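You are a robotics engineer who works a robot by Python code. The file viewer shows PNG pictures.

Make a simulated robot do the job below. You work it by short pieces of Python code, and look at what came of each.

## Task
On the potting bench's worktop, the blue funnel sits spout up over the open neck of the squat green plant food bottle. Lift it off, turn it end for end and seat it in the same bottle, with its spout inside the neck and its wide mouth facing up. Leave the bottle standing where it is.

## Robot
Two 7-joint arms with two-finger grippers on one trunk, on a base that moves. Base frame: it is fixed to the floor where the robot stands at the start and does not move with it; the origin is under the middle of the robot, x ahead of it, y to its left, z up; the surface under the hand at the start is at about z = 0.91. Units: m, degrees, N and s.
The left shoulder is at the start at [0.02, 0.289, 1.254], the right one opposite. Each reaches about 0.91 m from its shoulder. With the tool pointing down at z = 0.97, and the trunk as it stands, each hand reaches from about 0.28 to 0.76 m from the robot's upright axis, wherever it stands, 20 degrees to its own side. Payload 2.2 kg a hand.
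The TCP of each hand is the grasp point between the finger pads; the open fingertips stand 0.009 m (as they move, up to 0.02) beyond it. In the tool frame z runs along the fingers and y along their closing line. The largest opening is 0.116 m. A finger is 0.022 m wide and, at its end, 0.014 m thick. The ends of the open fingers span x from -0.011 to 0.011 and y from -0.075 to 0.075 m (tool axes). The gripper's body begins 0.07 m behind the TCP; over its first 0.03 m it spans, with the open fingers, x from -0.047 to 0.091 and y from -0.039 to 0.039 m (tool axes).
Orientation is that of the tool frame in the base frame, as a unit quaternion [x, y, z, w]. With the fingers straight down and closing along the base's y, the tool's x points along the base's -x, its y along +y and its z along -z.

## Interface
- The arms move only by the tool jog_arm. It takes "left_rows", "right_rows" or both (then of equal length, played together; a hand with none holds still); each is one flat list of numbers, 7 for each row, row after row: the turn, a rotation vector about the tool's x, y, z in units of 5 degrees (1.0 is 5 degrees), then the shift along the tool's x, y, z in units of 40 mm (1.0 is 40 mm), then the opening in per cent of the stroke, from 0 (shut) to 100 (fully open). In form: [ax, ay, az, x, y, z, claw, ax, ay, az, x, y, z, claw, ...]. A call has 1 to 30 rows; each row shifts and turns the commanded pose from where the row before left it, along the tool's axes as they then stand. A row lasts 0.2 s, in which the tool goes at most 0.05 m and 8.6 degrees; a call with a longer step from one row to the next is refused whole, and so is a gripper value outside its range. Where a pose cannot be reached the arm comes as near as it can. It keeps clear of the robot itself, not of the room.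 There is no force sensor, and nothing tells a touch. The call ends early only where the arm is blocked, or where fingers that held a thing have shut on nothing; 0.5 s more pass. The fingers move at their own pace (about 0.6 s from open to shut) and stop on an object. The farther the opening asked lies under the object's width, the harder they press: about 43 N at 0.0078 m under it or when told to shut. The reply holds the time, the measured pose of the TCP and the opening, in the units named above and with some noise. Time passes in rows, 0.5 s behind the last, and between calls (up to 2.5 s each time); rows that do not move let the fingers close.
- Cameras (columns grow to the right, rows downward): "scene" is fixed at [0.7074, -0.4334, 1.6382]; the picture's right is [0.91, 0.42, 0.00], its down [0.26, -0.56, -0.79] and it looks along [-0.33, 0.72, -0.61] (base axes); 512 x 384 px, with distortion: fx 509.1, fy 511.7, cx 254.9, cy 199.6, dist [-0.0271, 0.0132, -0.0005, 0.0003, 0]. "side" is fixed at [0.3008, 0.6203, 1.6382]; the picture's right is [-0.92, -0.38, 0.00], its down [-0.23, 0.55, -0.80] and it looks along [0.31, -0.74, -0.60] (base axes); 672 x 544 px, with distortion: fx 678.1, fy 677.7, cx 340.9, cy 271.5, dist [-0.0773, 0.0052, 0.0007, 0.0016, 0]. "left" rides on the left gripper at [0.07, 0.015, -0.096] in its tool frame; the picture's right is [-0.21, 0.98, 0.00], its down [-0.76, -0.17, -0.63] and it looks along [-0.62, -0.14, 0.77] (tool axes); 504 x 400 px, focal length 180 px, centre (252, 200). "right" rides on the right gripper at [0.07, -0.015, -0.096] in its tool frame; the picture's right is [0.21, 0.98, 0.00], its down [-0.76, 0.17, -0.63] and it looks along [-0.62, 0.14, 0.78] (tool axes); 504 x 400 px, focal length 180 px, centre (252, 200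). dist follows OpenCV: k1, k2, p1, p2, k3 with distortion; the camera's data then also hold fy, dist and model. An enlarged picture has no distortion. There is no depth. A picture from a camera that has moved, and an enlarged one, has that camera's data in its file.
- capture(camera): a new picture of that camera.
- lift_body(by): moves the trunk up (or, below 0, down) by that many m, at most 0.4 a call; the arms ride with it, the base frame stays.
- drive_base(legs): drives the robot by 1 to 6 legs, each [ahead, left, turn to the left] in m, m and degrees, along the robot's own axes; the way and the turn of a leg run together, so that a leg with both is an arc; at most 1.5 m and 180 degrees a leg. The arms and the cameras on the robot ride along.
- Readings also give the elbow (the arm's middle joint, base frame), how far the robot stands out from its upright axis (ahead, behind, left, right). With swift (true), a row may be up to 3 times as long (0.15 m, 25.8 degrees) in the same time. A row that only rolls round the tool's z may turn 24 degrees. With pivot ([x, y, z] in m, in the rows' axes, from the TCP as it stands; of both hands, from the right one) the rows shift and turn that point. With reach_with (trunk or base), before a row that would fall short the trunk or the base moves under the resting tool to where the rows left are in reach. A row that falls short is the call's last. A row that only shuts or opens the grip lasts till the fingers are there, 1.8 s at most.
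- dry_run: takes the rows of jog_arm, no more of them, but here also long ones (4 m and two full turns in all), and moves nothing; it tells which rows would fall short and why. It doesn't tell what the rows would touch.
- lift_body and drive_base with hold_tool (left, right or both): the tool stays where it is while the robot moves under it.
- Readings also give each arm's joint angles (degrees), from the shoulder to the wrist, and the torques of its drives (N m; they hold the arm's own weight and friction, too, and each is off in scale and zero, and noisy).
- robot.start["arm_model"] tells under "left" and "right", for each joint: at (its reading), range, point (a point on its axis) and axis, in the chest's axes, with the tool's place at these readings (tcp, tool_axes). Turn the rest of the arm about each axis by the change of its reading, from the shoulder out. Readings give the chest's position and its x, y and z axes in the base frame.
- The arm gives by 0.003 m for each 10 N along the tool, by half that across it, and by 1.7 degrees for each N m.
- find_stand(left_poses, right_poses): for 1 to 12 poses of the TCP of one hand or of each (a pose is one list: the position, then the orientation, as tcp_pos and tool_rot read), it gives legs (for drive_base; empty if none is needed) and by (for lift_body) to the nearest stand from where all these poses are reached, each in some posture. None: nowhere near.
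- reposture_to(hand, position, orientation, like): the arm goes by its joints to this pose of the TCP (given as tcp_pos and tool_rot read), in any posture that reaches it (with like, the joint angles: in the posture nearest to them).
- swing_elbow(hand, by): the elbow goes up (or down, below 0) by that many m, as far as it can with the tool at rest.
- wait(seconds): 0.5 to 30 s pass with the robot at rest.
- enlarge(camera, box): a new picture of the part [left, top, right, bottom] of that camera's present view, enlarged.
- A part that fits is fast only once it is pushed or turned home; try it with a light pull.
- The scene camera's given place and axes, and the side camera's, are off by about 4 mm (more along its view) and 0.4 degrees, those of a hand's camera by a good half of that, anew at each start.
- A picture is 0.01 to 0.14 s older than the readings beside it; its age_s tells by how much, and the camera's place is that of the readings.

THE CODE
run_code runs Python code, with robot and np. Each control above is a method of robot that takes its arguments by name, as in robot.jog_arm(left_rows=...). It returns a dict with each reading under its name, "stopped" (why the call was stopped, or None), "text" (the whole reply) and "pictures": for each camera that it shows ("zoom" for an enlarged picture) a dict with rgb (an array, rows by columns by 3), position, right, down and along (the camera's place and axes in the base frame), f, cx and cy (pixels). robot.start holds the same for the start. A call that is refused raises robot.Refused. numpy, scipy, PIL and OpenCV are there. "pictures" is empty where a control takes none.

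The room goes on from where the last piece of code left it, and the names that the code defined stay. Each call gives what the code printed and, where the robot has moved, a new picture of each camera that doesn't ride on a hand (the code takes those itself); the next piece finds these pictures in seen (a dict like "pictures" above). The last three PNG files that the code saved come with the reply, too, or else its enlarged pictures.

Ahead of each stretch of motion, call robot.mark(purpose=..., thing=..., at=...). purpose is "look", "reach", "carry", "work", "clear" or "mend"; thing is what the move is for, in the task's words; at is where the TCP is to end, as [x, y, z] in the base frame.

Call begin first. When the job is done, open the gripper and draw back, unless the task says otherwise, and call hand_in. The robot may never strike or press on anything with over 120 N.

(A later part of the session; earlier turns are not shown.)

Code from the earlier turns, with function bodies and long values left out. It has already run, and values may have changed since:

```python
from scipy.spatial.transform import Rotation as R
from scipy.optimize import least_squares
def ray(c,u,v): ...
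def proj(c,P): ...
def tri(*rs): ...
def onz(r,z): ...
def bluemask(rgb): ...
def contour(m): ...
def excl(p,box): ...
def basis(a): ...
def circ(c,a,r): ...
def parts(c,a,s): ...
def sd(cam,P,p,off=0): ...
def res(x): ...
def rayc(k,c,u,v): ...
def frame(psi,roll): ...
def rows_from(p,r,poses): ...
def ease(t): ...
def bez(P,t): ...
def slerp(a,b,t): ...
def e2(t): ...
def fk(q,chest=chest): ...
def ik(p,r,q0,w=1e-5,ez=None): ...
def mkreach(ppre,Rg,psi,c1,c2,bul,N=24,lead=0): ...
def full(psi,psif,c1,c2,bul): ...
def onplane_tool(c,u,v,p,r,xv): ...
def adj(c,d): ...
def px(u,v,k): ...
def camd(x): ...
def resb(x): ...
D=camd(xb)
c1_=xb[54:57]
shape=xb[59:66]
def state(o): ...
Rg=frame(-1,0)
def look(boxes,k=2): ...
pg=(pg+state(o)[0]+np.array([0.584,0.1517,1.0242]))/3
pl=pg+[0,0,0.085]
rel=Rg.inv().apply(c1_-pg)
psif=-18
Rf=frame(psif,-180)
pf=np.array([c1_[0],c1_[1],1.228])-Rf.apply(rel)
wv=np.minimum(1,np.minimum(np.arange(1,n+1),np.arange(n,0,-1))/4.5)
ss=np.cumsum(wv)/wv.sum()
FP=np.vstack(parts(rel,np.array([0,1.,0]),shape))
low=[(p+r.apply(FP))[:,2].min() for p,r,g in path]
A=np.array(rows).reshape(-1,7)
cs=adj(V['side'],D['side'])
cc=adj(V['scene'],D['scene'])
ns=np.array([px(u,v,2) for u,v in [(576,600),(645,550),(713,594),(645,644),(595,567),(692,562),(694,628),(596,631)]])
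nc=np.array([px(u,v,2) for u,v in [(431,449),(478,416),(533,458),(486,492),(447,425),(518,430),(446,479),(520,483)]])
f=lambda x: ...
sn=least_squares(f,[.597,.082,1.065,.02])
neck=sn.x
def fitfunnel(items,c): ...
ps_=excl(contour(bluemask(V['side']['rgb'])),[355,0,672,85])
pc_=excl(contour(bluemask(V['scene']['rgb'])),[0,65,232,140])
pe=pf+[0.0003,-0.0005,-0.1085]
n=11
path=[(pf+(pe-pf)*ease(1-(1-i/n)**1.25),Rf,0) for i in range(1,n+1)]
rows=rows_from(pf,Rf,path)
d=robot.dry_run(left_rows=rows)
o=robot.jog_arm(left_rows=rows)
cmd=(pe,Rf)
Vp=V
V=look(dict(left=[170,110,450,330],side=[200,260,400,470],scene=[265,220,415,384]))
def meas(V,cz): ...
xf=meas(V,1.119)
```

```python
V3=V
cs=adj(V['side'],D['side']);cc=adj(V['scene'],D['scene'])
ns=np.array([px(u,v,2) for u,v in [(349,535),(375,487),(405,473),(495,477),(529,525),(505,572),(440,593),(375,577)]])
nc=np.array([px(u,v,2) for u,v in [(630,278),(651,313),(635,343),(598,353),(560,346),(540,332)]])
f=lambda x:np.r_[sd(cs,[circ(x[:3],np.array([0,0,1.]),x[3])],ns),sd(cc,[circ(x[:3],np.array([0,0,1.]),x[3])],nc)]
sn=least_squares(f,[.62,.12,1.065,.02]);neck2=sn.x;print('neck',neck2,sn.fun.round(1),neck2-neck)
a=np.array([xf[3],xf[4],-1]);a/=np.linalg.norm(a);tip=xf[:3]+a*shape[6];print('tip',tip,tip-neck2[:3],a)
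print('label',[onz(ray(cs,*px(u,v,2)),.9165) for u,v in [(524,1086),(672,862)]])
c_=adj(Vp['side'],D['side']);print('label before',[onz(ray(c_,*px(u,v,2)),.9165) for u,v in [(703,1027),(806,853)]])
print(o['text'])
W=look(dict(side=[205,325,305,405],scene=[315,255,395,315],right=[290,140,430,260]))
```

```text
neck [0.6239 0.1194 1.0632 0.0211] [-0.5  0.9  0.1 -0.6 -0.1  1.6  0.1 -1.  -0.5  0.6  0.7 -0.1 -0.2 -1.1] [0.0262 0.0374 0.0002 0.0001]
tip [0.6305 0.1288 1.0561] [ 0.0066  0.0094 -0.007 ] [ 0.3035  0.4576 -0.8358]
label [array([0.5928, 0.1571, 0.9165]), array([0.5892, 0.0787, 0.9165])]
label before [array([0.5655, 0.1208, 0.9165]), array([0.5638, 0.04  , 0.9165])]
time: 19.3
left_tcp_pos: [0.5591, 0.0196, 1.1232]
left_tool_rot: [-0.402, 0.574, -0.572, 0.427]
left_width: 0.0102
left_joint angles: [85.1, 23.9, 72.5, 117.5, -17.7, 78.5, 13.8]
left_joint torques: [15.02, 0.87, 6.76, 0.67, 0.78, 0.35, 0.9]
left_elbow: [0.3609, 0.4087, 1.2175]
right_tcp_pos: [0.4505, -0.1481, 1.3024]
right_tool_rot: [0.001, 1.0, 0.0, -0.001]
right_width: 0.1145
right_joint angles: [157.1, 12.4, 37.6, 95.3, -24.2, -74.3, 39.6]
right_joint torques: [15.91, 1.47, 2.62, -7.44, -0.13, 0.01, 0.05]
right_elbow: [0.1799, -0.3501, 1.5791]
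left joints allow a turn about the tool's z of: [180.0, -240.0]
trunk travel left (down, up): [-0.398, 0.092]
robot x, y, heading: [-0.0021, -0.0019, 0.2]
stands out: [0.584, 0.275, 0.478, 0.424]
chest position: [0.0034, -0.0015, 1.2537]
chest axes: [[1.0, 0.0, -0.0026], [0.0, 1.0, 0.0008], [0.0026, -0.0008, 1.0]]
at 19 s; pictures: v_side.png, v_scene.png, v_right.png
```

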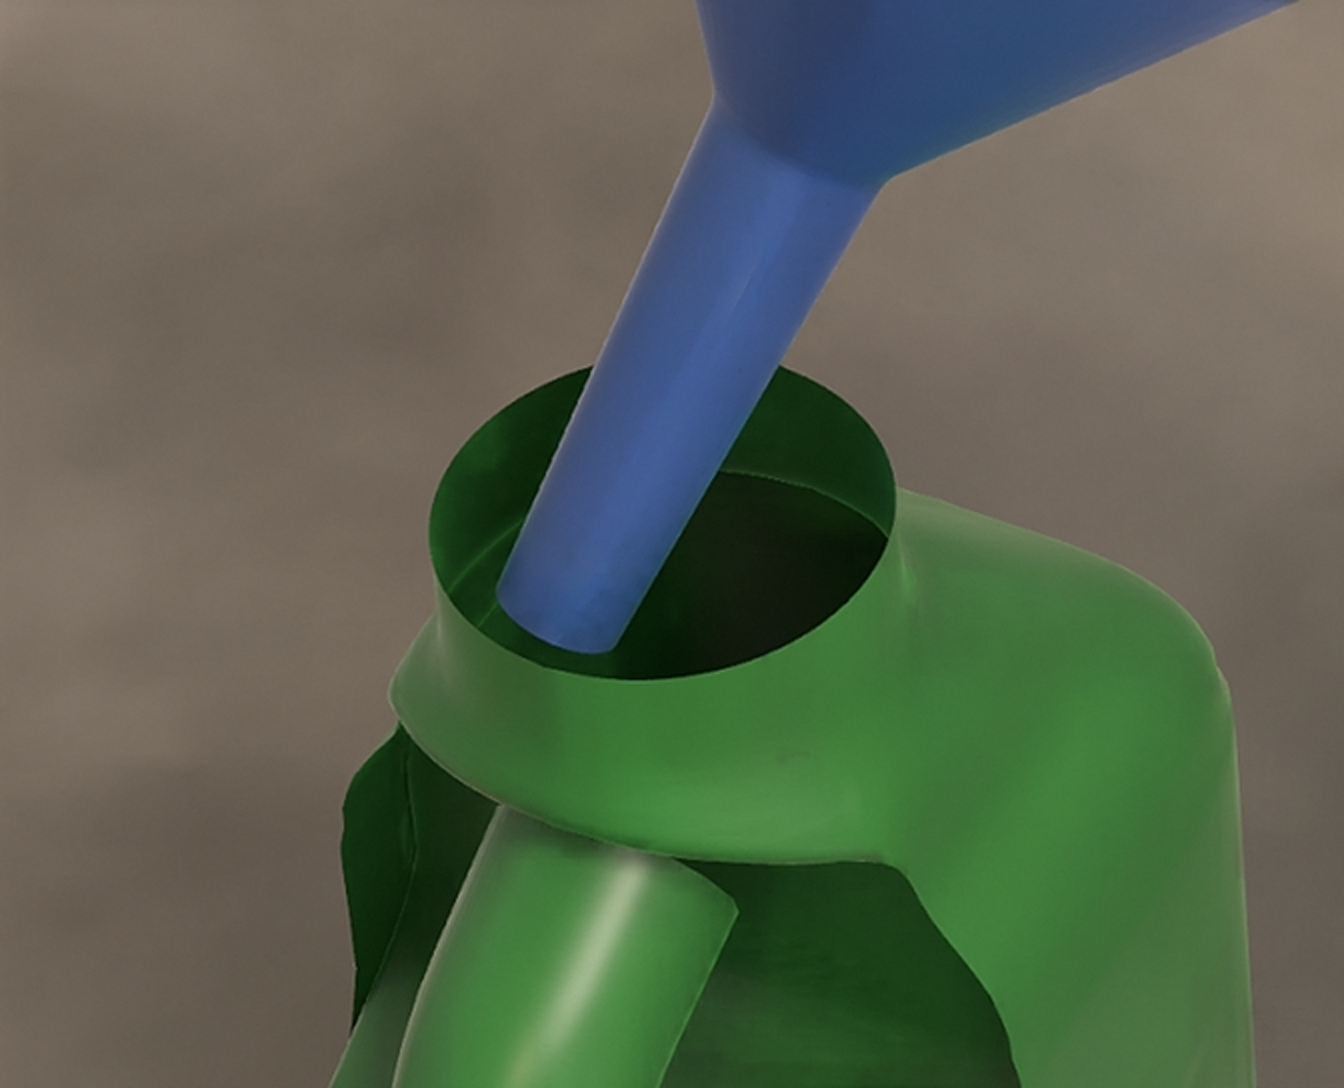

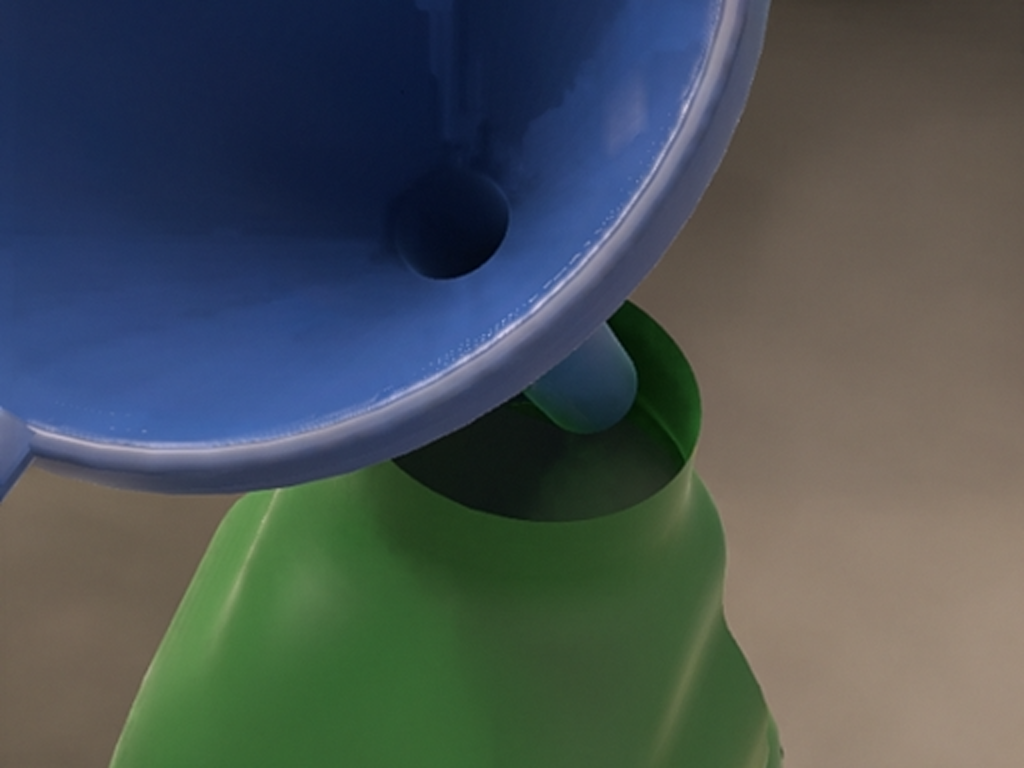

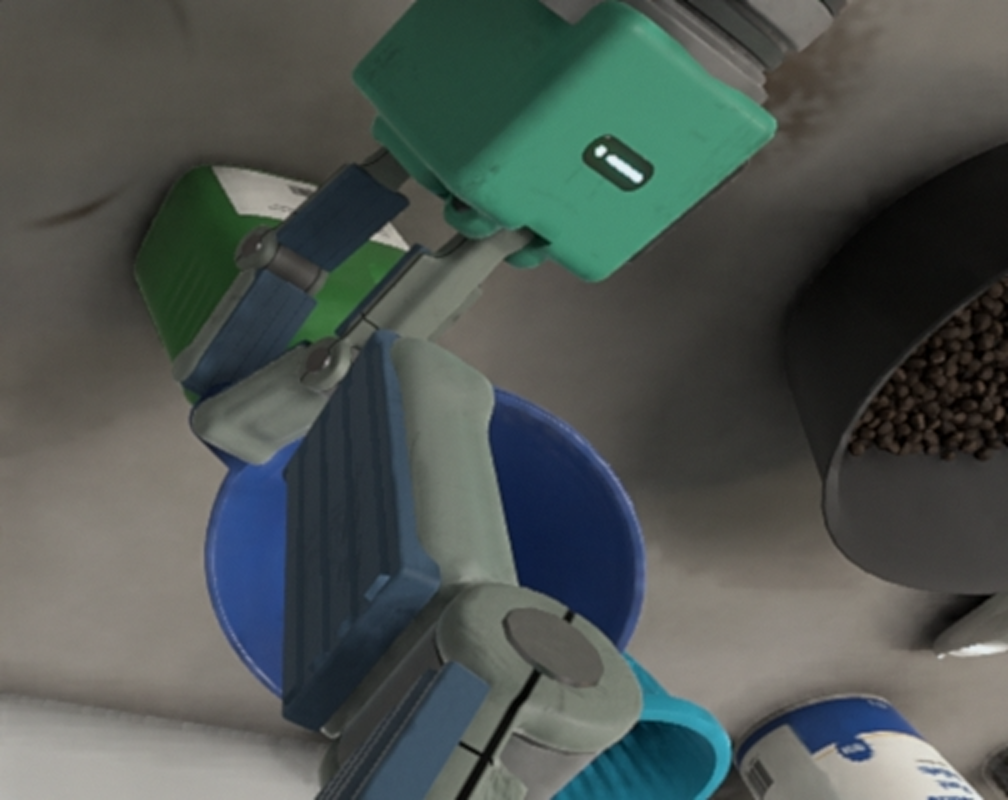

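```python
data=[([148.0,4.1,-1.2,71.1,-2.9,-76.7,-2.5],[19.93,-1.92,0.65,-7.87,0.03,0.0,-0.03]),
([112.4,-10.2,9.6,121.2,3.3,99.6,-94.4],[19.38,1.48,1.65,-0.59,0.02,1.28,-0.13]),
([111.9,-10.7,14.1,112.8,14.1,93.3,-98.7],[20.39,2.08,1.7,-1.18,-0.09,1.38,-0.05]),
([125.4,-8.1,17.8,120.8,15.7,88.5,-101.1],[18.81,3.06,2.11,-2.47,-0.23,1.55,-0.07]),
([94.8,25.8,80.6,121.8,-2.5,77.7,8.6],[20.44,-0.19,10.57,0.32,-1.25,0.23,0.07])]
def Jpt(q,loc):
    q=np.array(q,float);f=lambda q:(lambda p,r,P:p+r.apply(loc))(*fk(q))
    return np.array([(f(q+np.eye(7)[i]*.01)-f(q))/np.radians(.01) for i in range(7)])
def Jk(q,k):
    q=np.array(q,float);f=lambda q:fk(q)[2][k]
    return np.array([(f(q+np.eye(7)[i]*.01)-f(q))/np.radians(.01) for i in range(7)])
def reg(q,held):
    Jw=Jk(q,5)[:,2];J0=Jpt(q,[0,0,0])[:,2]
    return np.c_[Jk(q,3)[:,2],Jw,J0-Jw,Jpt(q,[.1,0,0])[:,2]-J0,held*Jpt(q,[-.069,.035,.015])[:,2]]
Wt=1/np.array([.7,.7,.4,.4,.08,.08,.05])
A=np.vstack([reg(q,i>2)*Wt[:,None] for i,(q,t) in enumerate(data)]);b=np.concatenate([np.array(t)*Wt for q,t in data])
gp=np.linalg.lstsq(A,b,rcond=None)[0];print(gp,((A@gp-b).reshape(-1,7)/Wt).round(2))
def extforce(o,tipw):
    q=o['left_joint angles'];dt=np.array(o['left_joint torques'])-reg(q,1)@gp
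    p,r=state(o);J=Jpt(q,r.inv().apply(tipw-p));F=np.linalg.lstsq(-J*Wt[:,None],dt*Wt,rcond=None)[0]
    return F.round(1),dt.round(2),(-J@F).round(2)
print(extforce(o,tip))
cs=adj(W['side'],D['side']);cc=adj(W['scene'],D['scene'])
e_s=np.array([px(u,v,2) for u,v in [(712,105),(650,245),(590,385),(530,515),(497,592),(530,632),(585,653),(617,642),(680,535),(780,365),(880,190),(1000,130),(1200,42),(705,40)]])
e_c=np.array([px(u,v,2) for u,v in [(610,325),(637,380),(620,420),(585,434),(550,420),(528,397),(768,20),(735,160),(650,273),(500,404),(300,485),(150,491)]])
def f(x):
    a=np.array([x[3],x[4],-1]);a/=np.linalg.norm(a);P=parts(x[:3],a,shape)
    return np.r_[sd(cs,P,e_s),sd(cc,P,e_c)]
s=least_squares(f,xf,loss='soft_l1',x_scale=.01);a=np.array([s.x[3],s.x[4],-1]);a/=np.linalg.norm(a);tip=s.x[:3]+a*shape[6];xf3=s.x
print(s.x,s.fun.round(1),tip-neck2[:3])
p_,r_=state(o);print('in tool',r_.inv().apply(s.x[:3]-p_),r_.inv().apply(a),np.degrees((Rf.inv()*r_).as_rotvec()))
```

```text
[29.8383 24.7857  6.3414  0.8877  0.4863] [[ 0.21  0.34 -0.19 -0.32 -0.03 -0.09  0.03]
 [-0.08  0.24 -0.95 -0.17 -0.11  0.03  0.04]
 [-0.13 -0.04 -0.47 -0.68 -0.1  -0.08 -0.04]
 [ 0.71 -0.09 -0.72 -0.34 -0.04 -0.15  0.01]
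 [-0.38  0.34 -0.29 -0.62 -0.12 -0.01 -0.01]]
(array([-0.7, -1.9,  7.9]), array([-5.12,  1.05, -3.28, -0.75,  2.12, -0.03,  0.85]), array([-4.68,  1.42, -3.3 , -0.63,  2.11, -0.03,  0.86]))
[0.5931 0.0723 1.1603 0.3544 0.5456] [-0.7 -0.3 -0.8  0.6  0.4 -3.2 -3.1 -0.7  0.1  1.5  1.5  2.3  2.6 -1.
  2.8  2.6  1.  -0.3 -0.6 -1.4  1.3  6.5  0.3 -0.6 -0.1 -0.9] [ 0.0063  0.0098 -0.0073]
in tool [-0.0618 -0.0349  0.0165] [-0.5016  0.8562  0.1234] [1.0593 0.2371 1.7337]
at 19 s; pictures: none, as the robot has not moved
```

```python
def move(p,r,n,g=0,purpose='mend',thing='blue funnel',via=None):
    global cmd,o
    a,b=cmd;P=[a,p] if via is None else [a]+list(via)+[p]
    path=[(bez(P,e2(i/n)),slerp(b,r,e2(i/n)),g) for i in range(1,n+1)]
    rows=rows_from(a,b,path)
    d=robot.dry_run(left_rows=rows);assert 'every row' in d['text'],d['text']
    robot.mark(purpose=purpose,thing=thing,at=[float(v) for v in p])
    o=robot.jog_arm(left_rows=rows);cmd=(np.array(p),r)
    print(o['stopped'],o['time'],'cmd',cmd[0],'is',o['left_tcp_pos'],np.degrees((r.inv()*state(o)[1]).as_rotvec()).round(1),o['left_width'],o['left_joint torques'])
move(pe+[0,0,0.022],Rf,6)
print(extforce(o,tip))
V=look(dict(left=[170,110,450,330],side=[180,235,400,480],scene=[265,195,425,384]))
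```

```text
None 21.0 cmd [0.562  0.0202 1.1412] is [0.5612, 0.0215, 1.1428] [ 0.7 -0.1  1.5] 0.0069 [17.1, -1.72, 9.15, 1.61, 0.17, -0.2, 0.63]
(array([1.8, 0.8, 4.8]), array([-3.06, -1.62, -0.96,  0.5 ,  1.51, -0.55,  0.58]), array([-3.25, -0.73, -1.93,  0.88,  1.32, -0.43,  0.7 ]))
at 21 s; pictures: scene, side, v_left.png, v_side.png, v_scene.png
```

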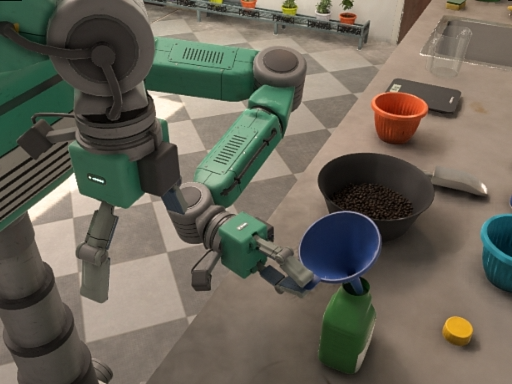

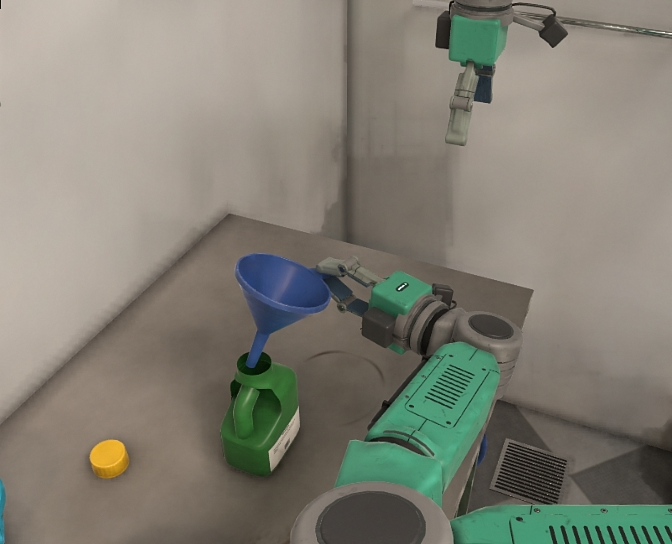

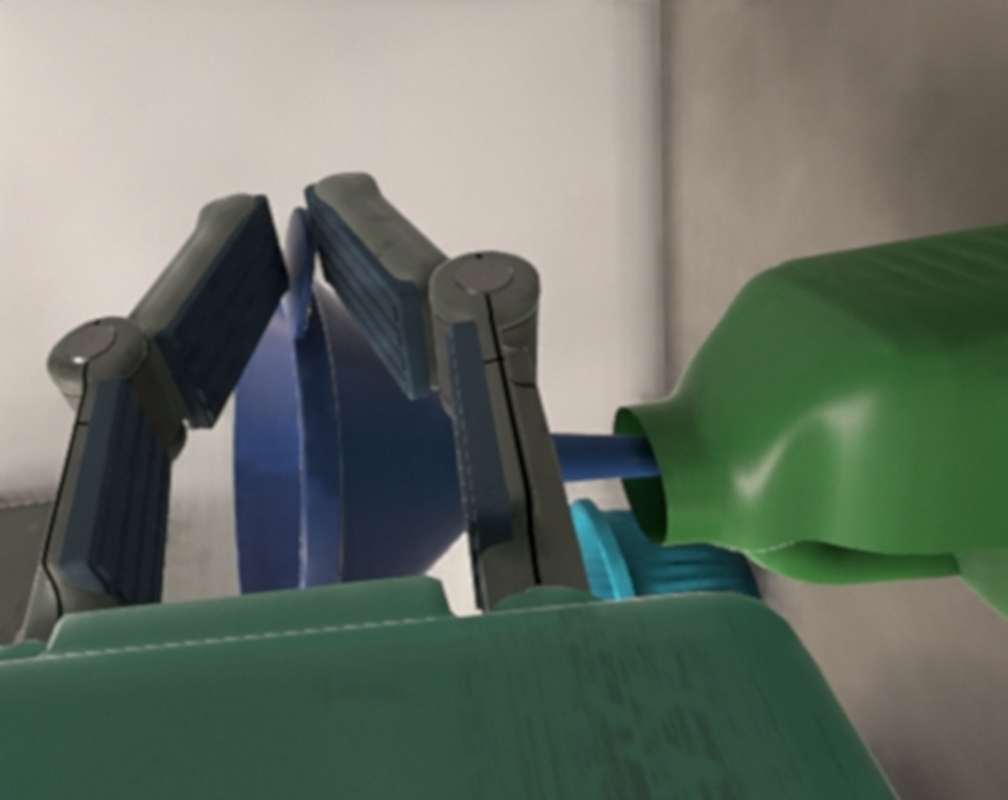

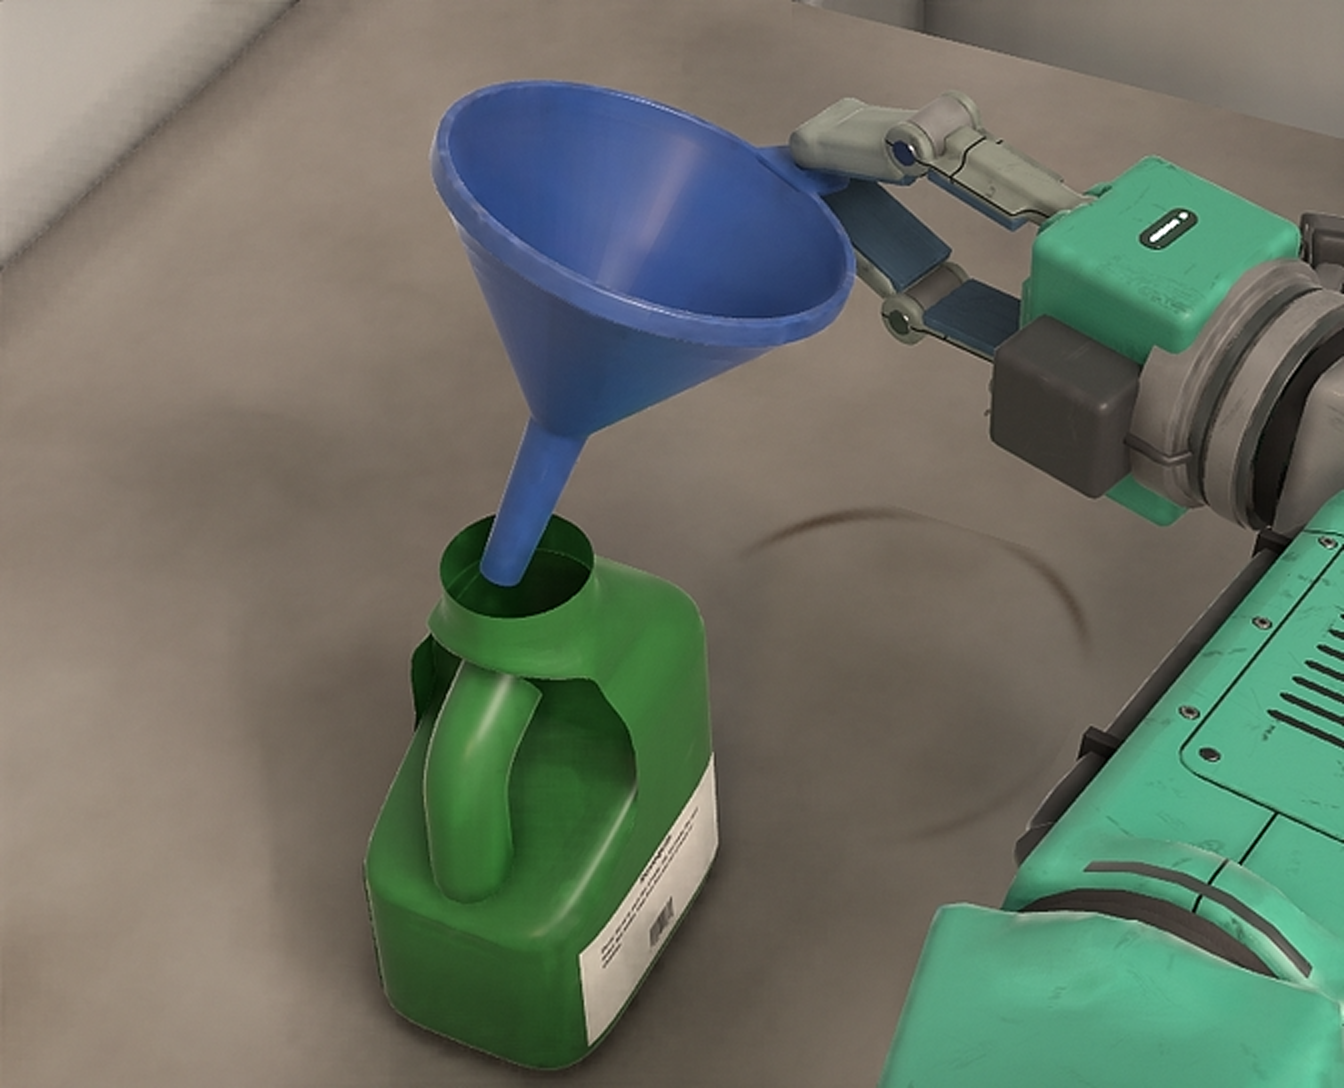

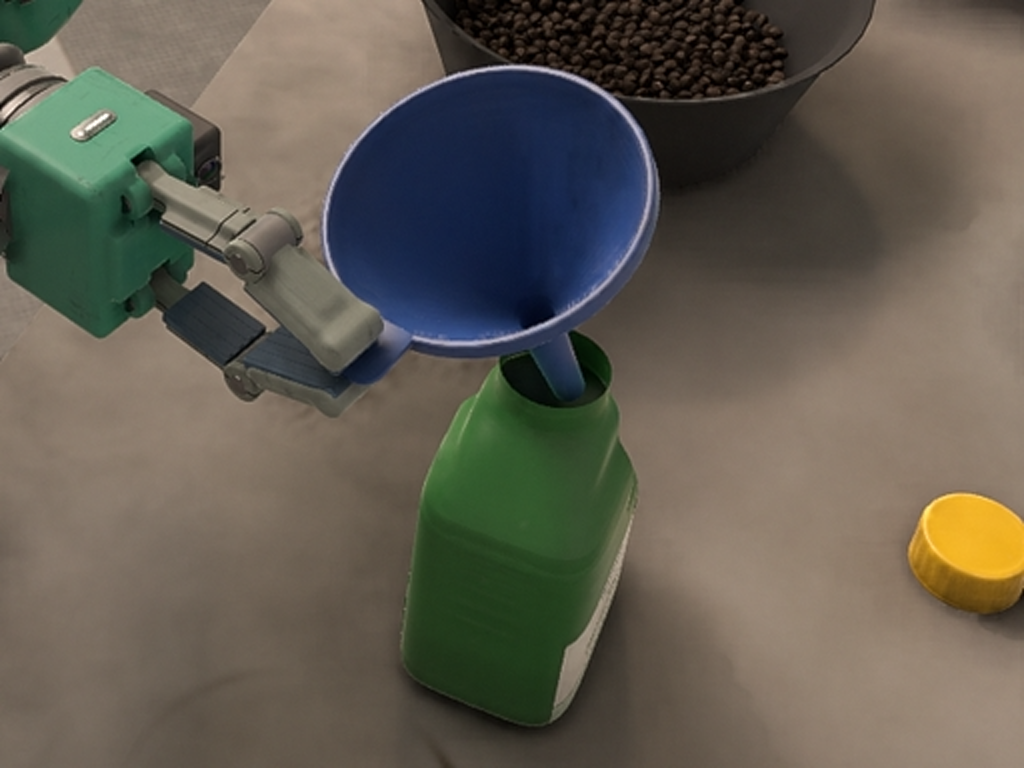

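```python
def meas(V,x0,nk):
    it=[];p_,r_=state(o)
    for k in ('side','scene'):
        cam=adj(V[k],D[k]);p=contour(bluemask(V[k]['rgb']))
        g=proj(cam,p_+r_.apply([[0,0,.015],[0,.015,-.01],[0,-.015,-.01],[0,-.03,-.025],[0,.025,-.03]]))
        keep=np.linalg.norm(p[:,None]-g[None],axis=2).min(1)>0.024/0.75*cam['f']
        it.append((cam,p[keep][::2]))
    def f(x):
        a=np.array([x[3],x[4],-1]);a/=np.linalg.norm(a);P=parts(x[:3],a,shape)
        return np.concatenate([sd(cam,P,p)+.5 for cam,p in it])
    s=least_squares(f,x0,loss='soft_l1',x_scale=.01);s=least_squares(f,s.x,loss='cauchy',x_scale=.01)
    a=np.array([s.x[3],s.x[4],-1]);a/=np.linalg.norm(a);t=s.x[:3]+a*shape[6]
    e=circ(t,a,shape[5]);lowp=e[e[:,2].argmin()]
    print('rim',s.x[:3],'tilt',np.degrees(np.arctan(s.x[3:])).round(1),'tip-neck',t-nk[:3],'low',lowp-nk[:3],'med',np.median(np.abs(s.fun)).round(2))
    print('in tool',r_.inv().apply(s.x[:3]-p_),r_.inv().apply(a))
    return s.x,t,a
xf,tip,a=meas(V,xf3,neck2)
```

```text
rim [0.5966 0.08   1.1692] tilt [16.8 18.2] tip-neck [ 0.007  -0.002  -0.0077] low [ 0.0033 -0.0058 -0.0101] med 0.35
in tool [-0.0673 -0.0244  0.0159] [-0.3459  0.9247  0.159 ]
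at 21 s; pictures: none, as the robot has not moved
```

```python
def move_tip(loc0,loc1,t1,r,n,purpose='mend',thing='blue funnel',via=None):
    global cmd,o
    a,b=cmd;t0=a+b.apply(loc0);P=[t0]+([] if via is None else list(via))+[t1];path=[]
    for i in range(1,n+1):
        s_=e2(i/n);rr=slerp(b,r,s_);path.append((bez(P,s_)-rr.apply(np.array(loc0)*(1-s_)+np.array(loc1)*s_),rr,0))
    rows=rows_from(a,b,path)
    d=robot.dry_run(left_rows=rows);assert 'every row' in d['text'],d['text']
    robot.mark(purpose=purpose,thing=thing,at=[float(v) for v in path[-1][0]])
    o=robot.jog_arm(left_rows=rows);cmd=(path[-1][0],r)
    print(o['stopped'],o['time'],'cmd',cmd[0],'is',o['left_tcp_pos'],np.degrees((r.inv()*state(o)[1]).as_rotvec()).round(1),o['left_width'],o['left_joint torques'])
loc0=cmd[1].inv().apply(tip-cmd[0]);print(loc0)
rr=np.hypot(*loc0[:2]);loc1=np.array([-np.sqrt(rr**2-0.104**2),0.104,loc0[2]])
u=(neck-neck2)[:3];u[2]=0;dist=np.linalg.norm(u);u/=dist
t1=neck2[:3]+u*0.029;t1[2]=tip[2]
move_tip(loc0,loc1,t1,frame(-35,-180),10,thing='green plant food bottle')
V=look(dict(left=[170,110,450,330],side=[180,235,400,480],scene=[255,195,425,384]))
xf,tip,a=meas(V,xf,neck2);print(extforce(o,tip))
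```

```text
[-0.1137  0.0858  0.0355]
None 23.4 cmd [0.5224 0.0363 1.1594] is [0.5212, 0.0389, 1.1601] [ 0.8 -0.2  0.7] 0.0021 [16.2, -1.33, 8.08, 1.7, -0.19, -0.26, 0.41]
rim [0.5789 0.0867 1.168 ] tilt [ 24.2 -13.5] tip-neck [ 0.005  -0.0594 -0.0061] low [ 0.0005 -0.0568 -0.0088] med 0.36
in tool [-0.0723 -0.0066  0.0202] [-0.041   0.8979  0.4382]
(array([0.2, 1.3, 3.7]), array([-2.49, -1.31, -1.78,  0.5 ,  0.95, -0.69,  0.36]), array([-2.27, -0.83, -1.81,  0.5 ,  0.92, -0.65,  0.41]))
at 23 s; pictures: scene, side, v_left.png, v_side.png, v_scene.png
```

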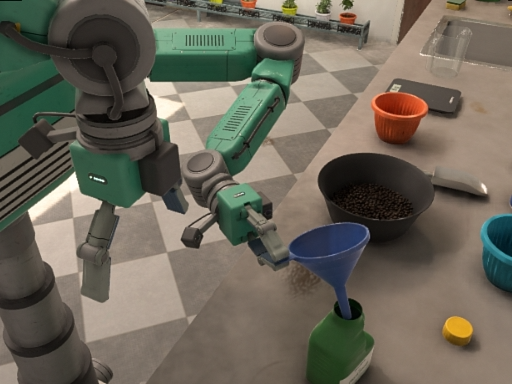

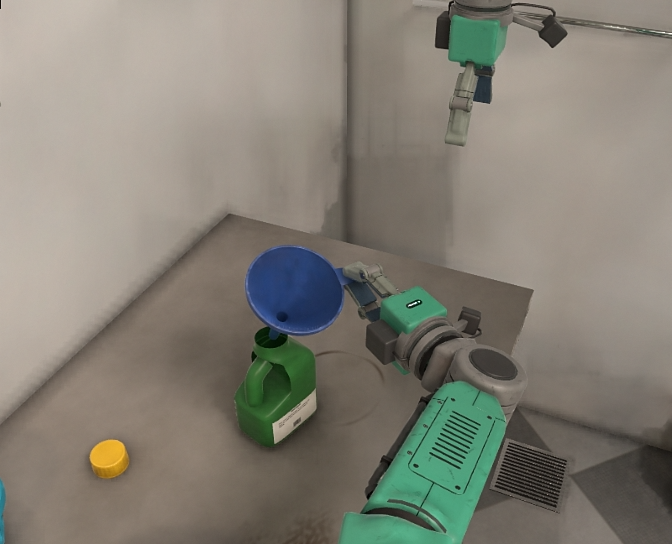

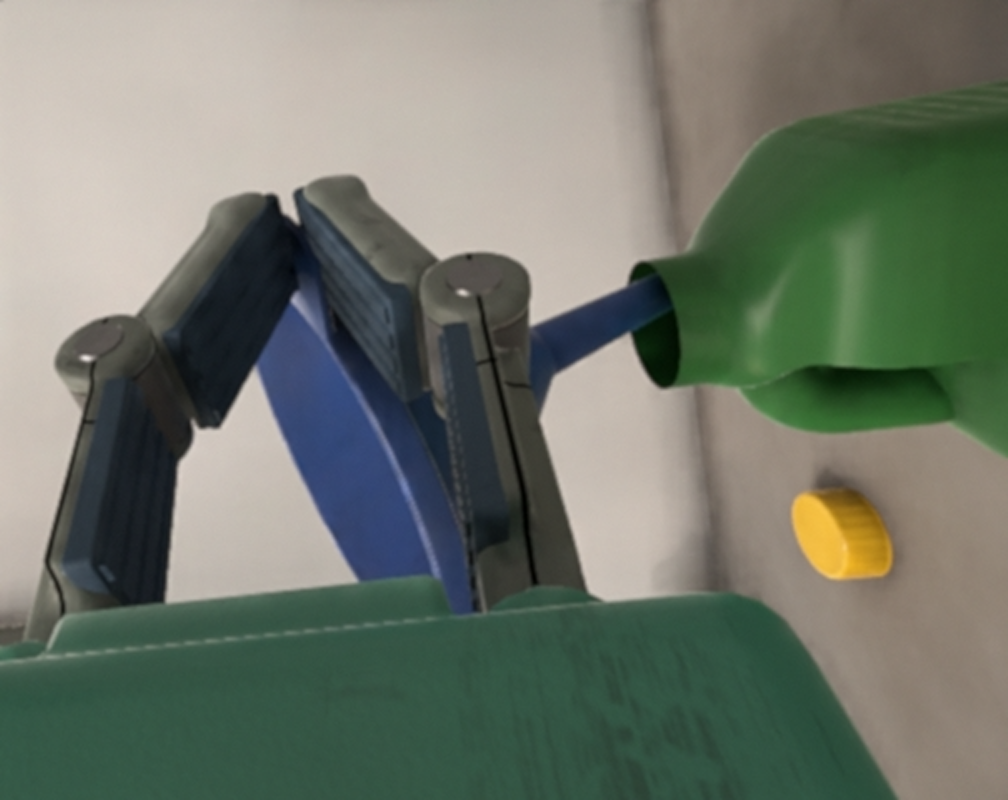

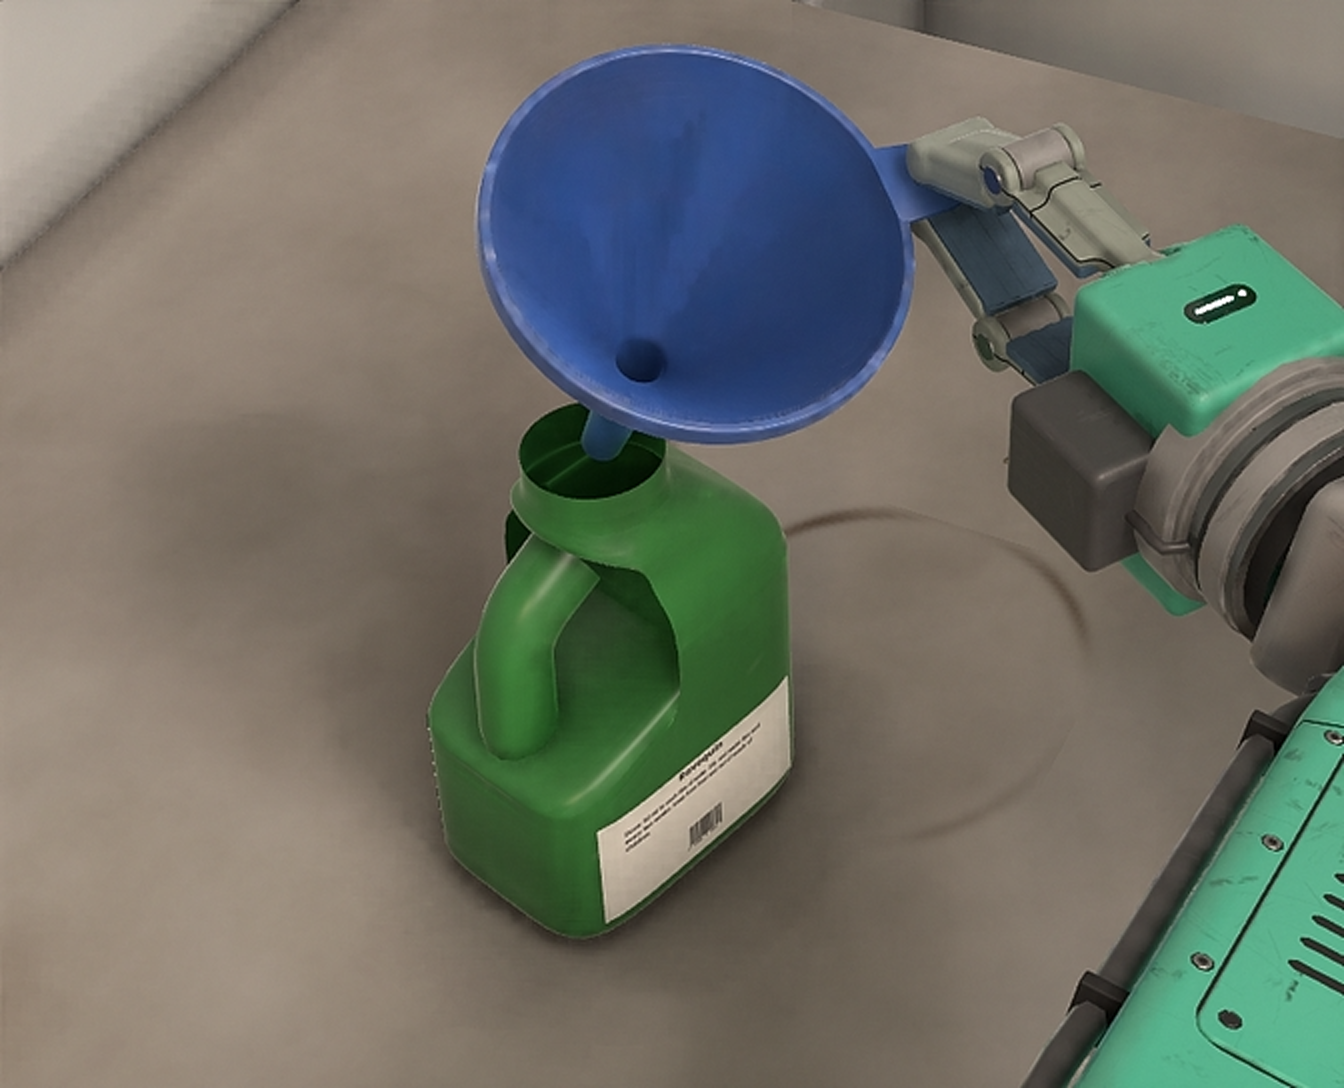

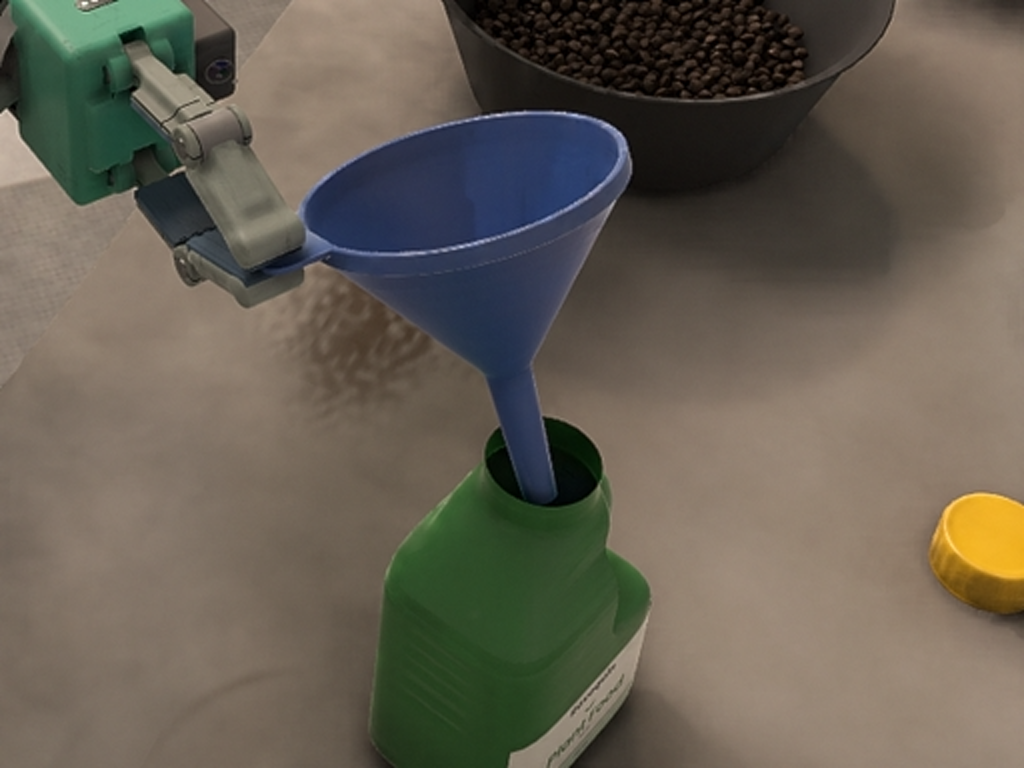

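```python
c_=adj(Vp['side'],D['side'])
def onx(r,xv):
    o_,d_=r;return o_+d_*(xv-o_[0])/d_[0]
B0=np.array([neck[0],neck[1],0.912])
LB=np.array([onx(ray(c_,*px(u_,v_,2)),0.5647) for u_,v_ in [(697,941),(703,1027),(805,768),(806,853)]])-B0;print(LB)
def fitbottle(V,ns,nc,lab,x0):
    cs=adj(V['side'],D['side']);cc=adj(V['scene'],D['scene'])
    ns=np.array([px(*p,2) for p in ns]);nc=np.array([px(*p,2) for p in nc]);idx=[i for i,p in enumerate(lab) if p];lb=np.array([px(*lab[i],2) for i in idx])
    def f(x):
        r=R.from_rotvec(x[3:]);C=[circ(x[:3]+r.apply([0,0,.151]),r.apply([0,0,1]),.021)]
        return np.r_[sd(cs,C,ns),sd(cc,C,nc),(proj(cs,x[:3]+r.apply(LB[idx]))-lb).ravel()]
    s=least_squares(f,x0,loss='soft_l1');r=R.from_rotvec(s.x[3:]);nk=s.x[:3]+r.apply([0,0,.151])
    print('base-orig',s.x[:3]-B0,'rot',np.degrees(s.x[3:]).round(1),'neck',nk,'res',np.abs(s.fun).max().round(1));return nk,s.x
neck3,xb3=fitbottle(V,[(519,455),(540,418),(580,404),(665,452),(645,484),(592,499),(540,486)],[(484,456),(495,432),(560,421),(603,465),(588,497),(550,506),(505,491)],[(597,833),(606,923),(789,676),(790,768)],np.r_[.62,.07,.912,0,0,-.3])
print(tip-neck3);e=circ(tip,a,shape[5]);print(e[e[:,2].argmin()]-neck3,np.hypot(*(e-neck3)[:,:2].T).max())
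V4=V
W=look(dict(left=[215,140,299,207],side=[305,240,405,320],scene=[258,225,338,285]))
```

```text
[[-0.033   0.041   0.0499]
 [-0.033   0.0403  0.0066]
 [-0.033  -0.0446  0.0441]
 [-0.033  -0.0439  0.002 ]]
base-orig [ 0.0294 -0.0114 -0.0005] rot [  0.2  -0.3 -16.6] neck [0.6262 0.0702 1.0625] res 2.1
[ 0.0026 -0.0102 -0.0055]
[-0.0019 -0.0076 -0.0082] 0.016085494592160198
at 23 s; pictures: v_left.png, v_side.png, v_scene.png
```

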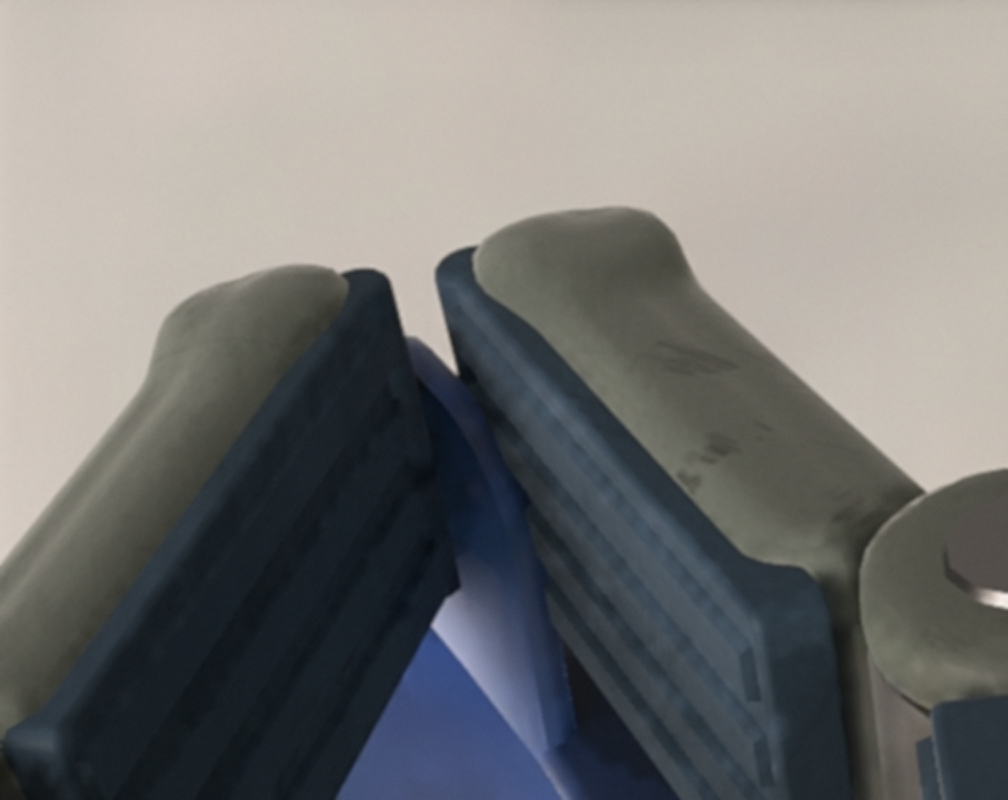

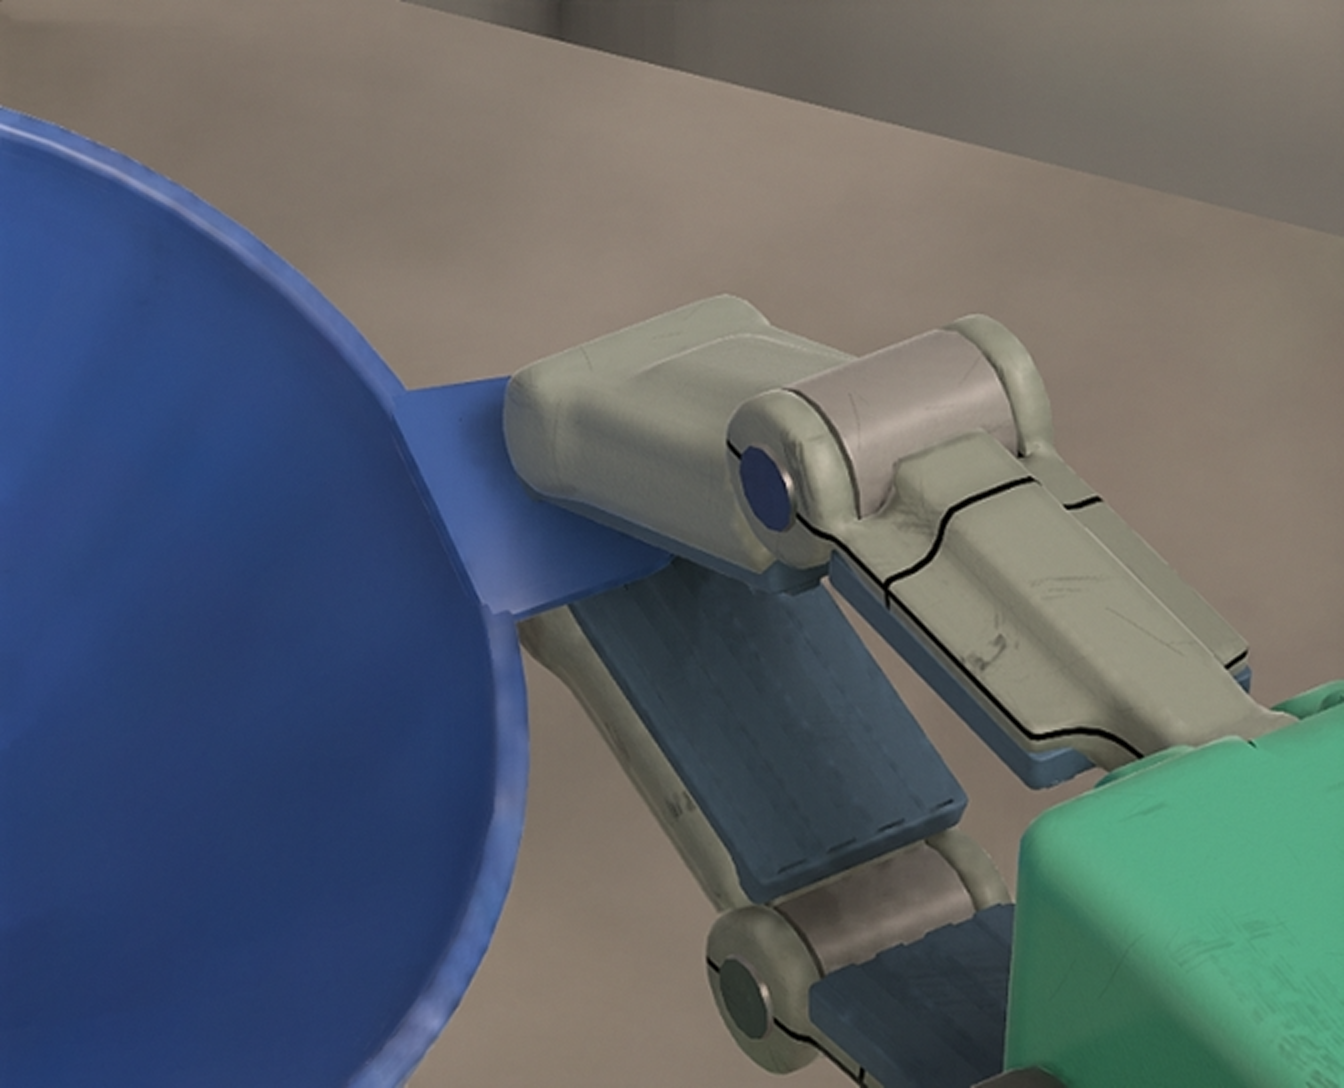

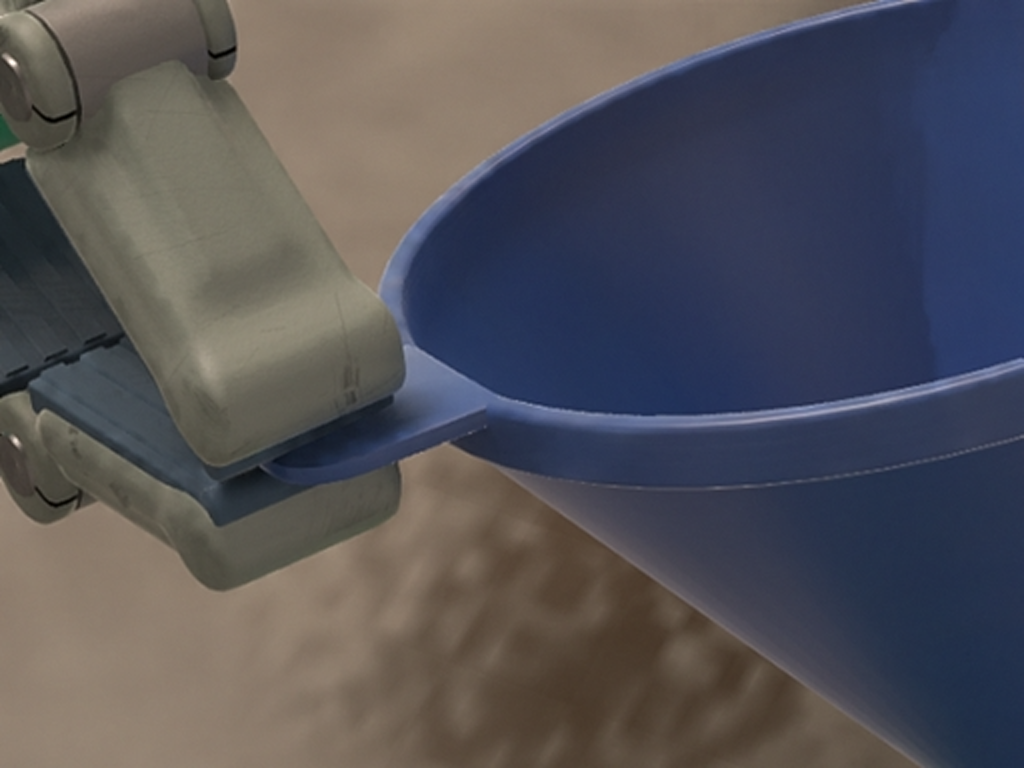

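```python
def plumb(r,at):
    v=r.apply(at/np.linalg.norm(at));ax=np.cross(v,[0,0,-1.]);return R.from_rotvec(ax/np.linalg.norm(ax)*np.arcsin(np.linalg.norm(ax)))*r
loc0=cmd[1].inv().apply(tip-cmd[0]);print(loc0)
at=np.array([-0.005,0.927,0.375]);loc1=np.array([-0.0725,-0.003,0.021])+at*shape[6]
r1=plumb(cmd[1],at)
t1=neck3+[0,0,-0.003]
move_tip(loc0,loc1,t1,r1,8,via=[tip+[-0.001,0.003,0.010]])
V=look(dict(left=[170,110,450,330],side=[180,235,400,480],scene=[255,195,425,384]))
xf,tip,a=meas(V,np.r_[t1+[0,0,.1246],0,0],neck3);print(extforce(o,tip))
```

```text
[-0.0805  0.1024  0.0736]
None 26.0 cmd [0.5679 0.0226 1.1896] is [0.5673, 0.0232, 1.1893] [0.  0.2 0.3] 0.0015 [20.12, -1.1, 9.99, -2.47, -0.62, 0.11, -0.04]
rim [0.6262 0.0709 1.1831] tilt [-4.   2.9] tip-neck [-0.0088  0.0069 -0.0035] low [-0.004   0.0034 -0.004 ] med 0.4
in tool [-0.0729 -0.0021  0.0214] [-0.0018  0.9559  0.2936]
(array([ 0.9, -0.8, -0.2]), array([ 0.14, -1.07, -0.1 , -0.06,  0.26,  0.04, -0.09]), array([-0.07,  0.22, -0.22,  0.21,  0.16,  0.11,  0.01]))
at 26 s; pictures: scene, side, v_left.png, v_side.png, v_scene.png
```

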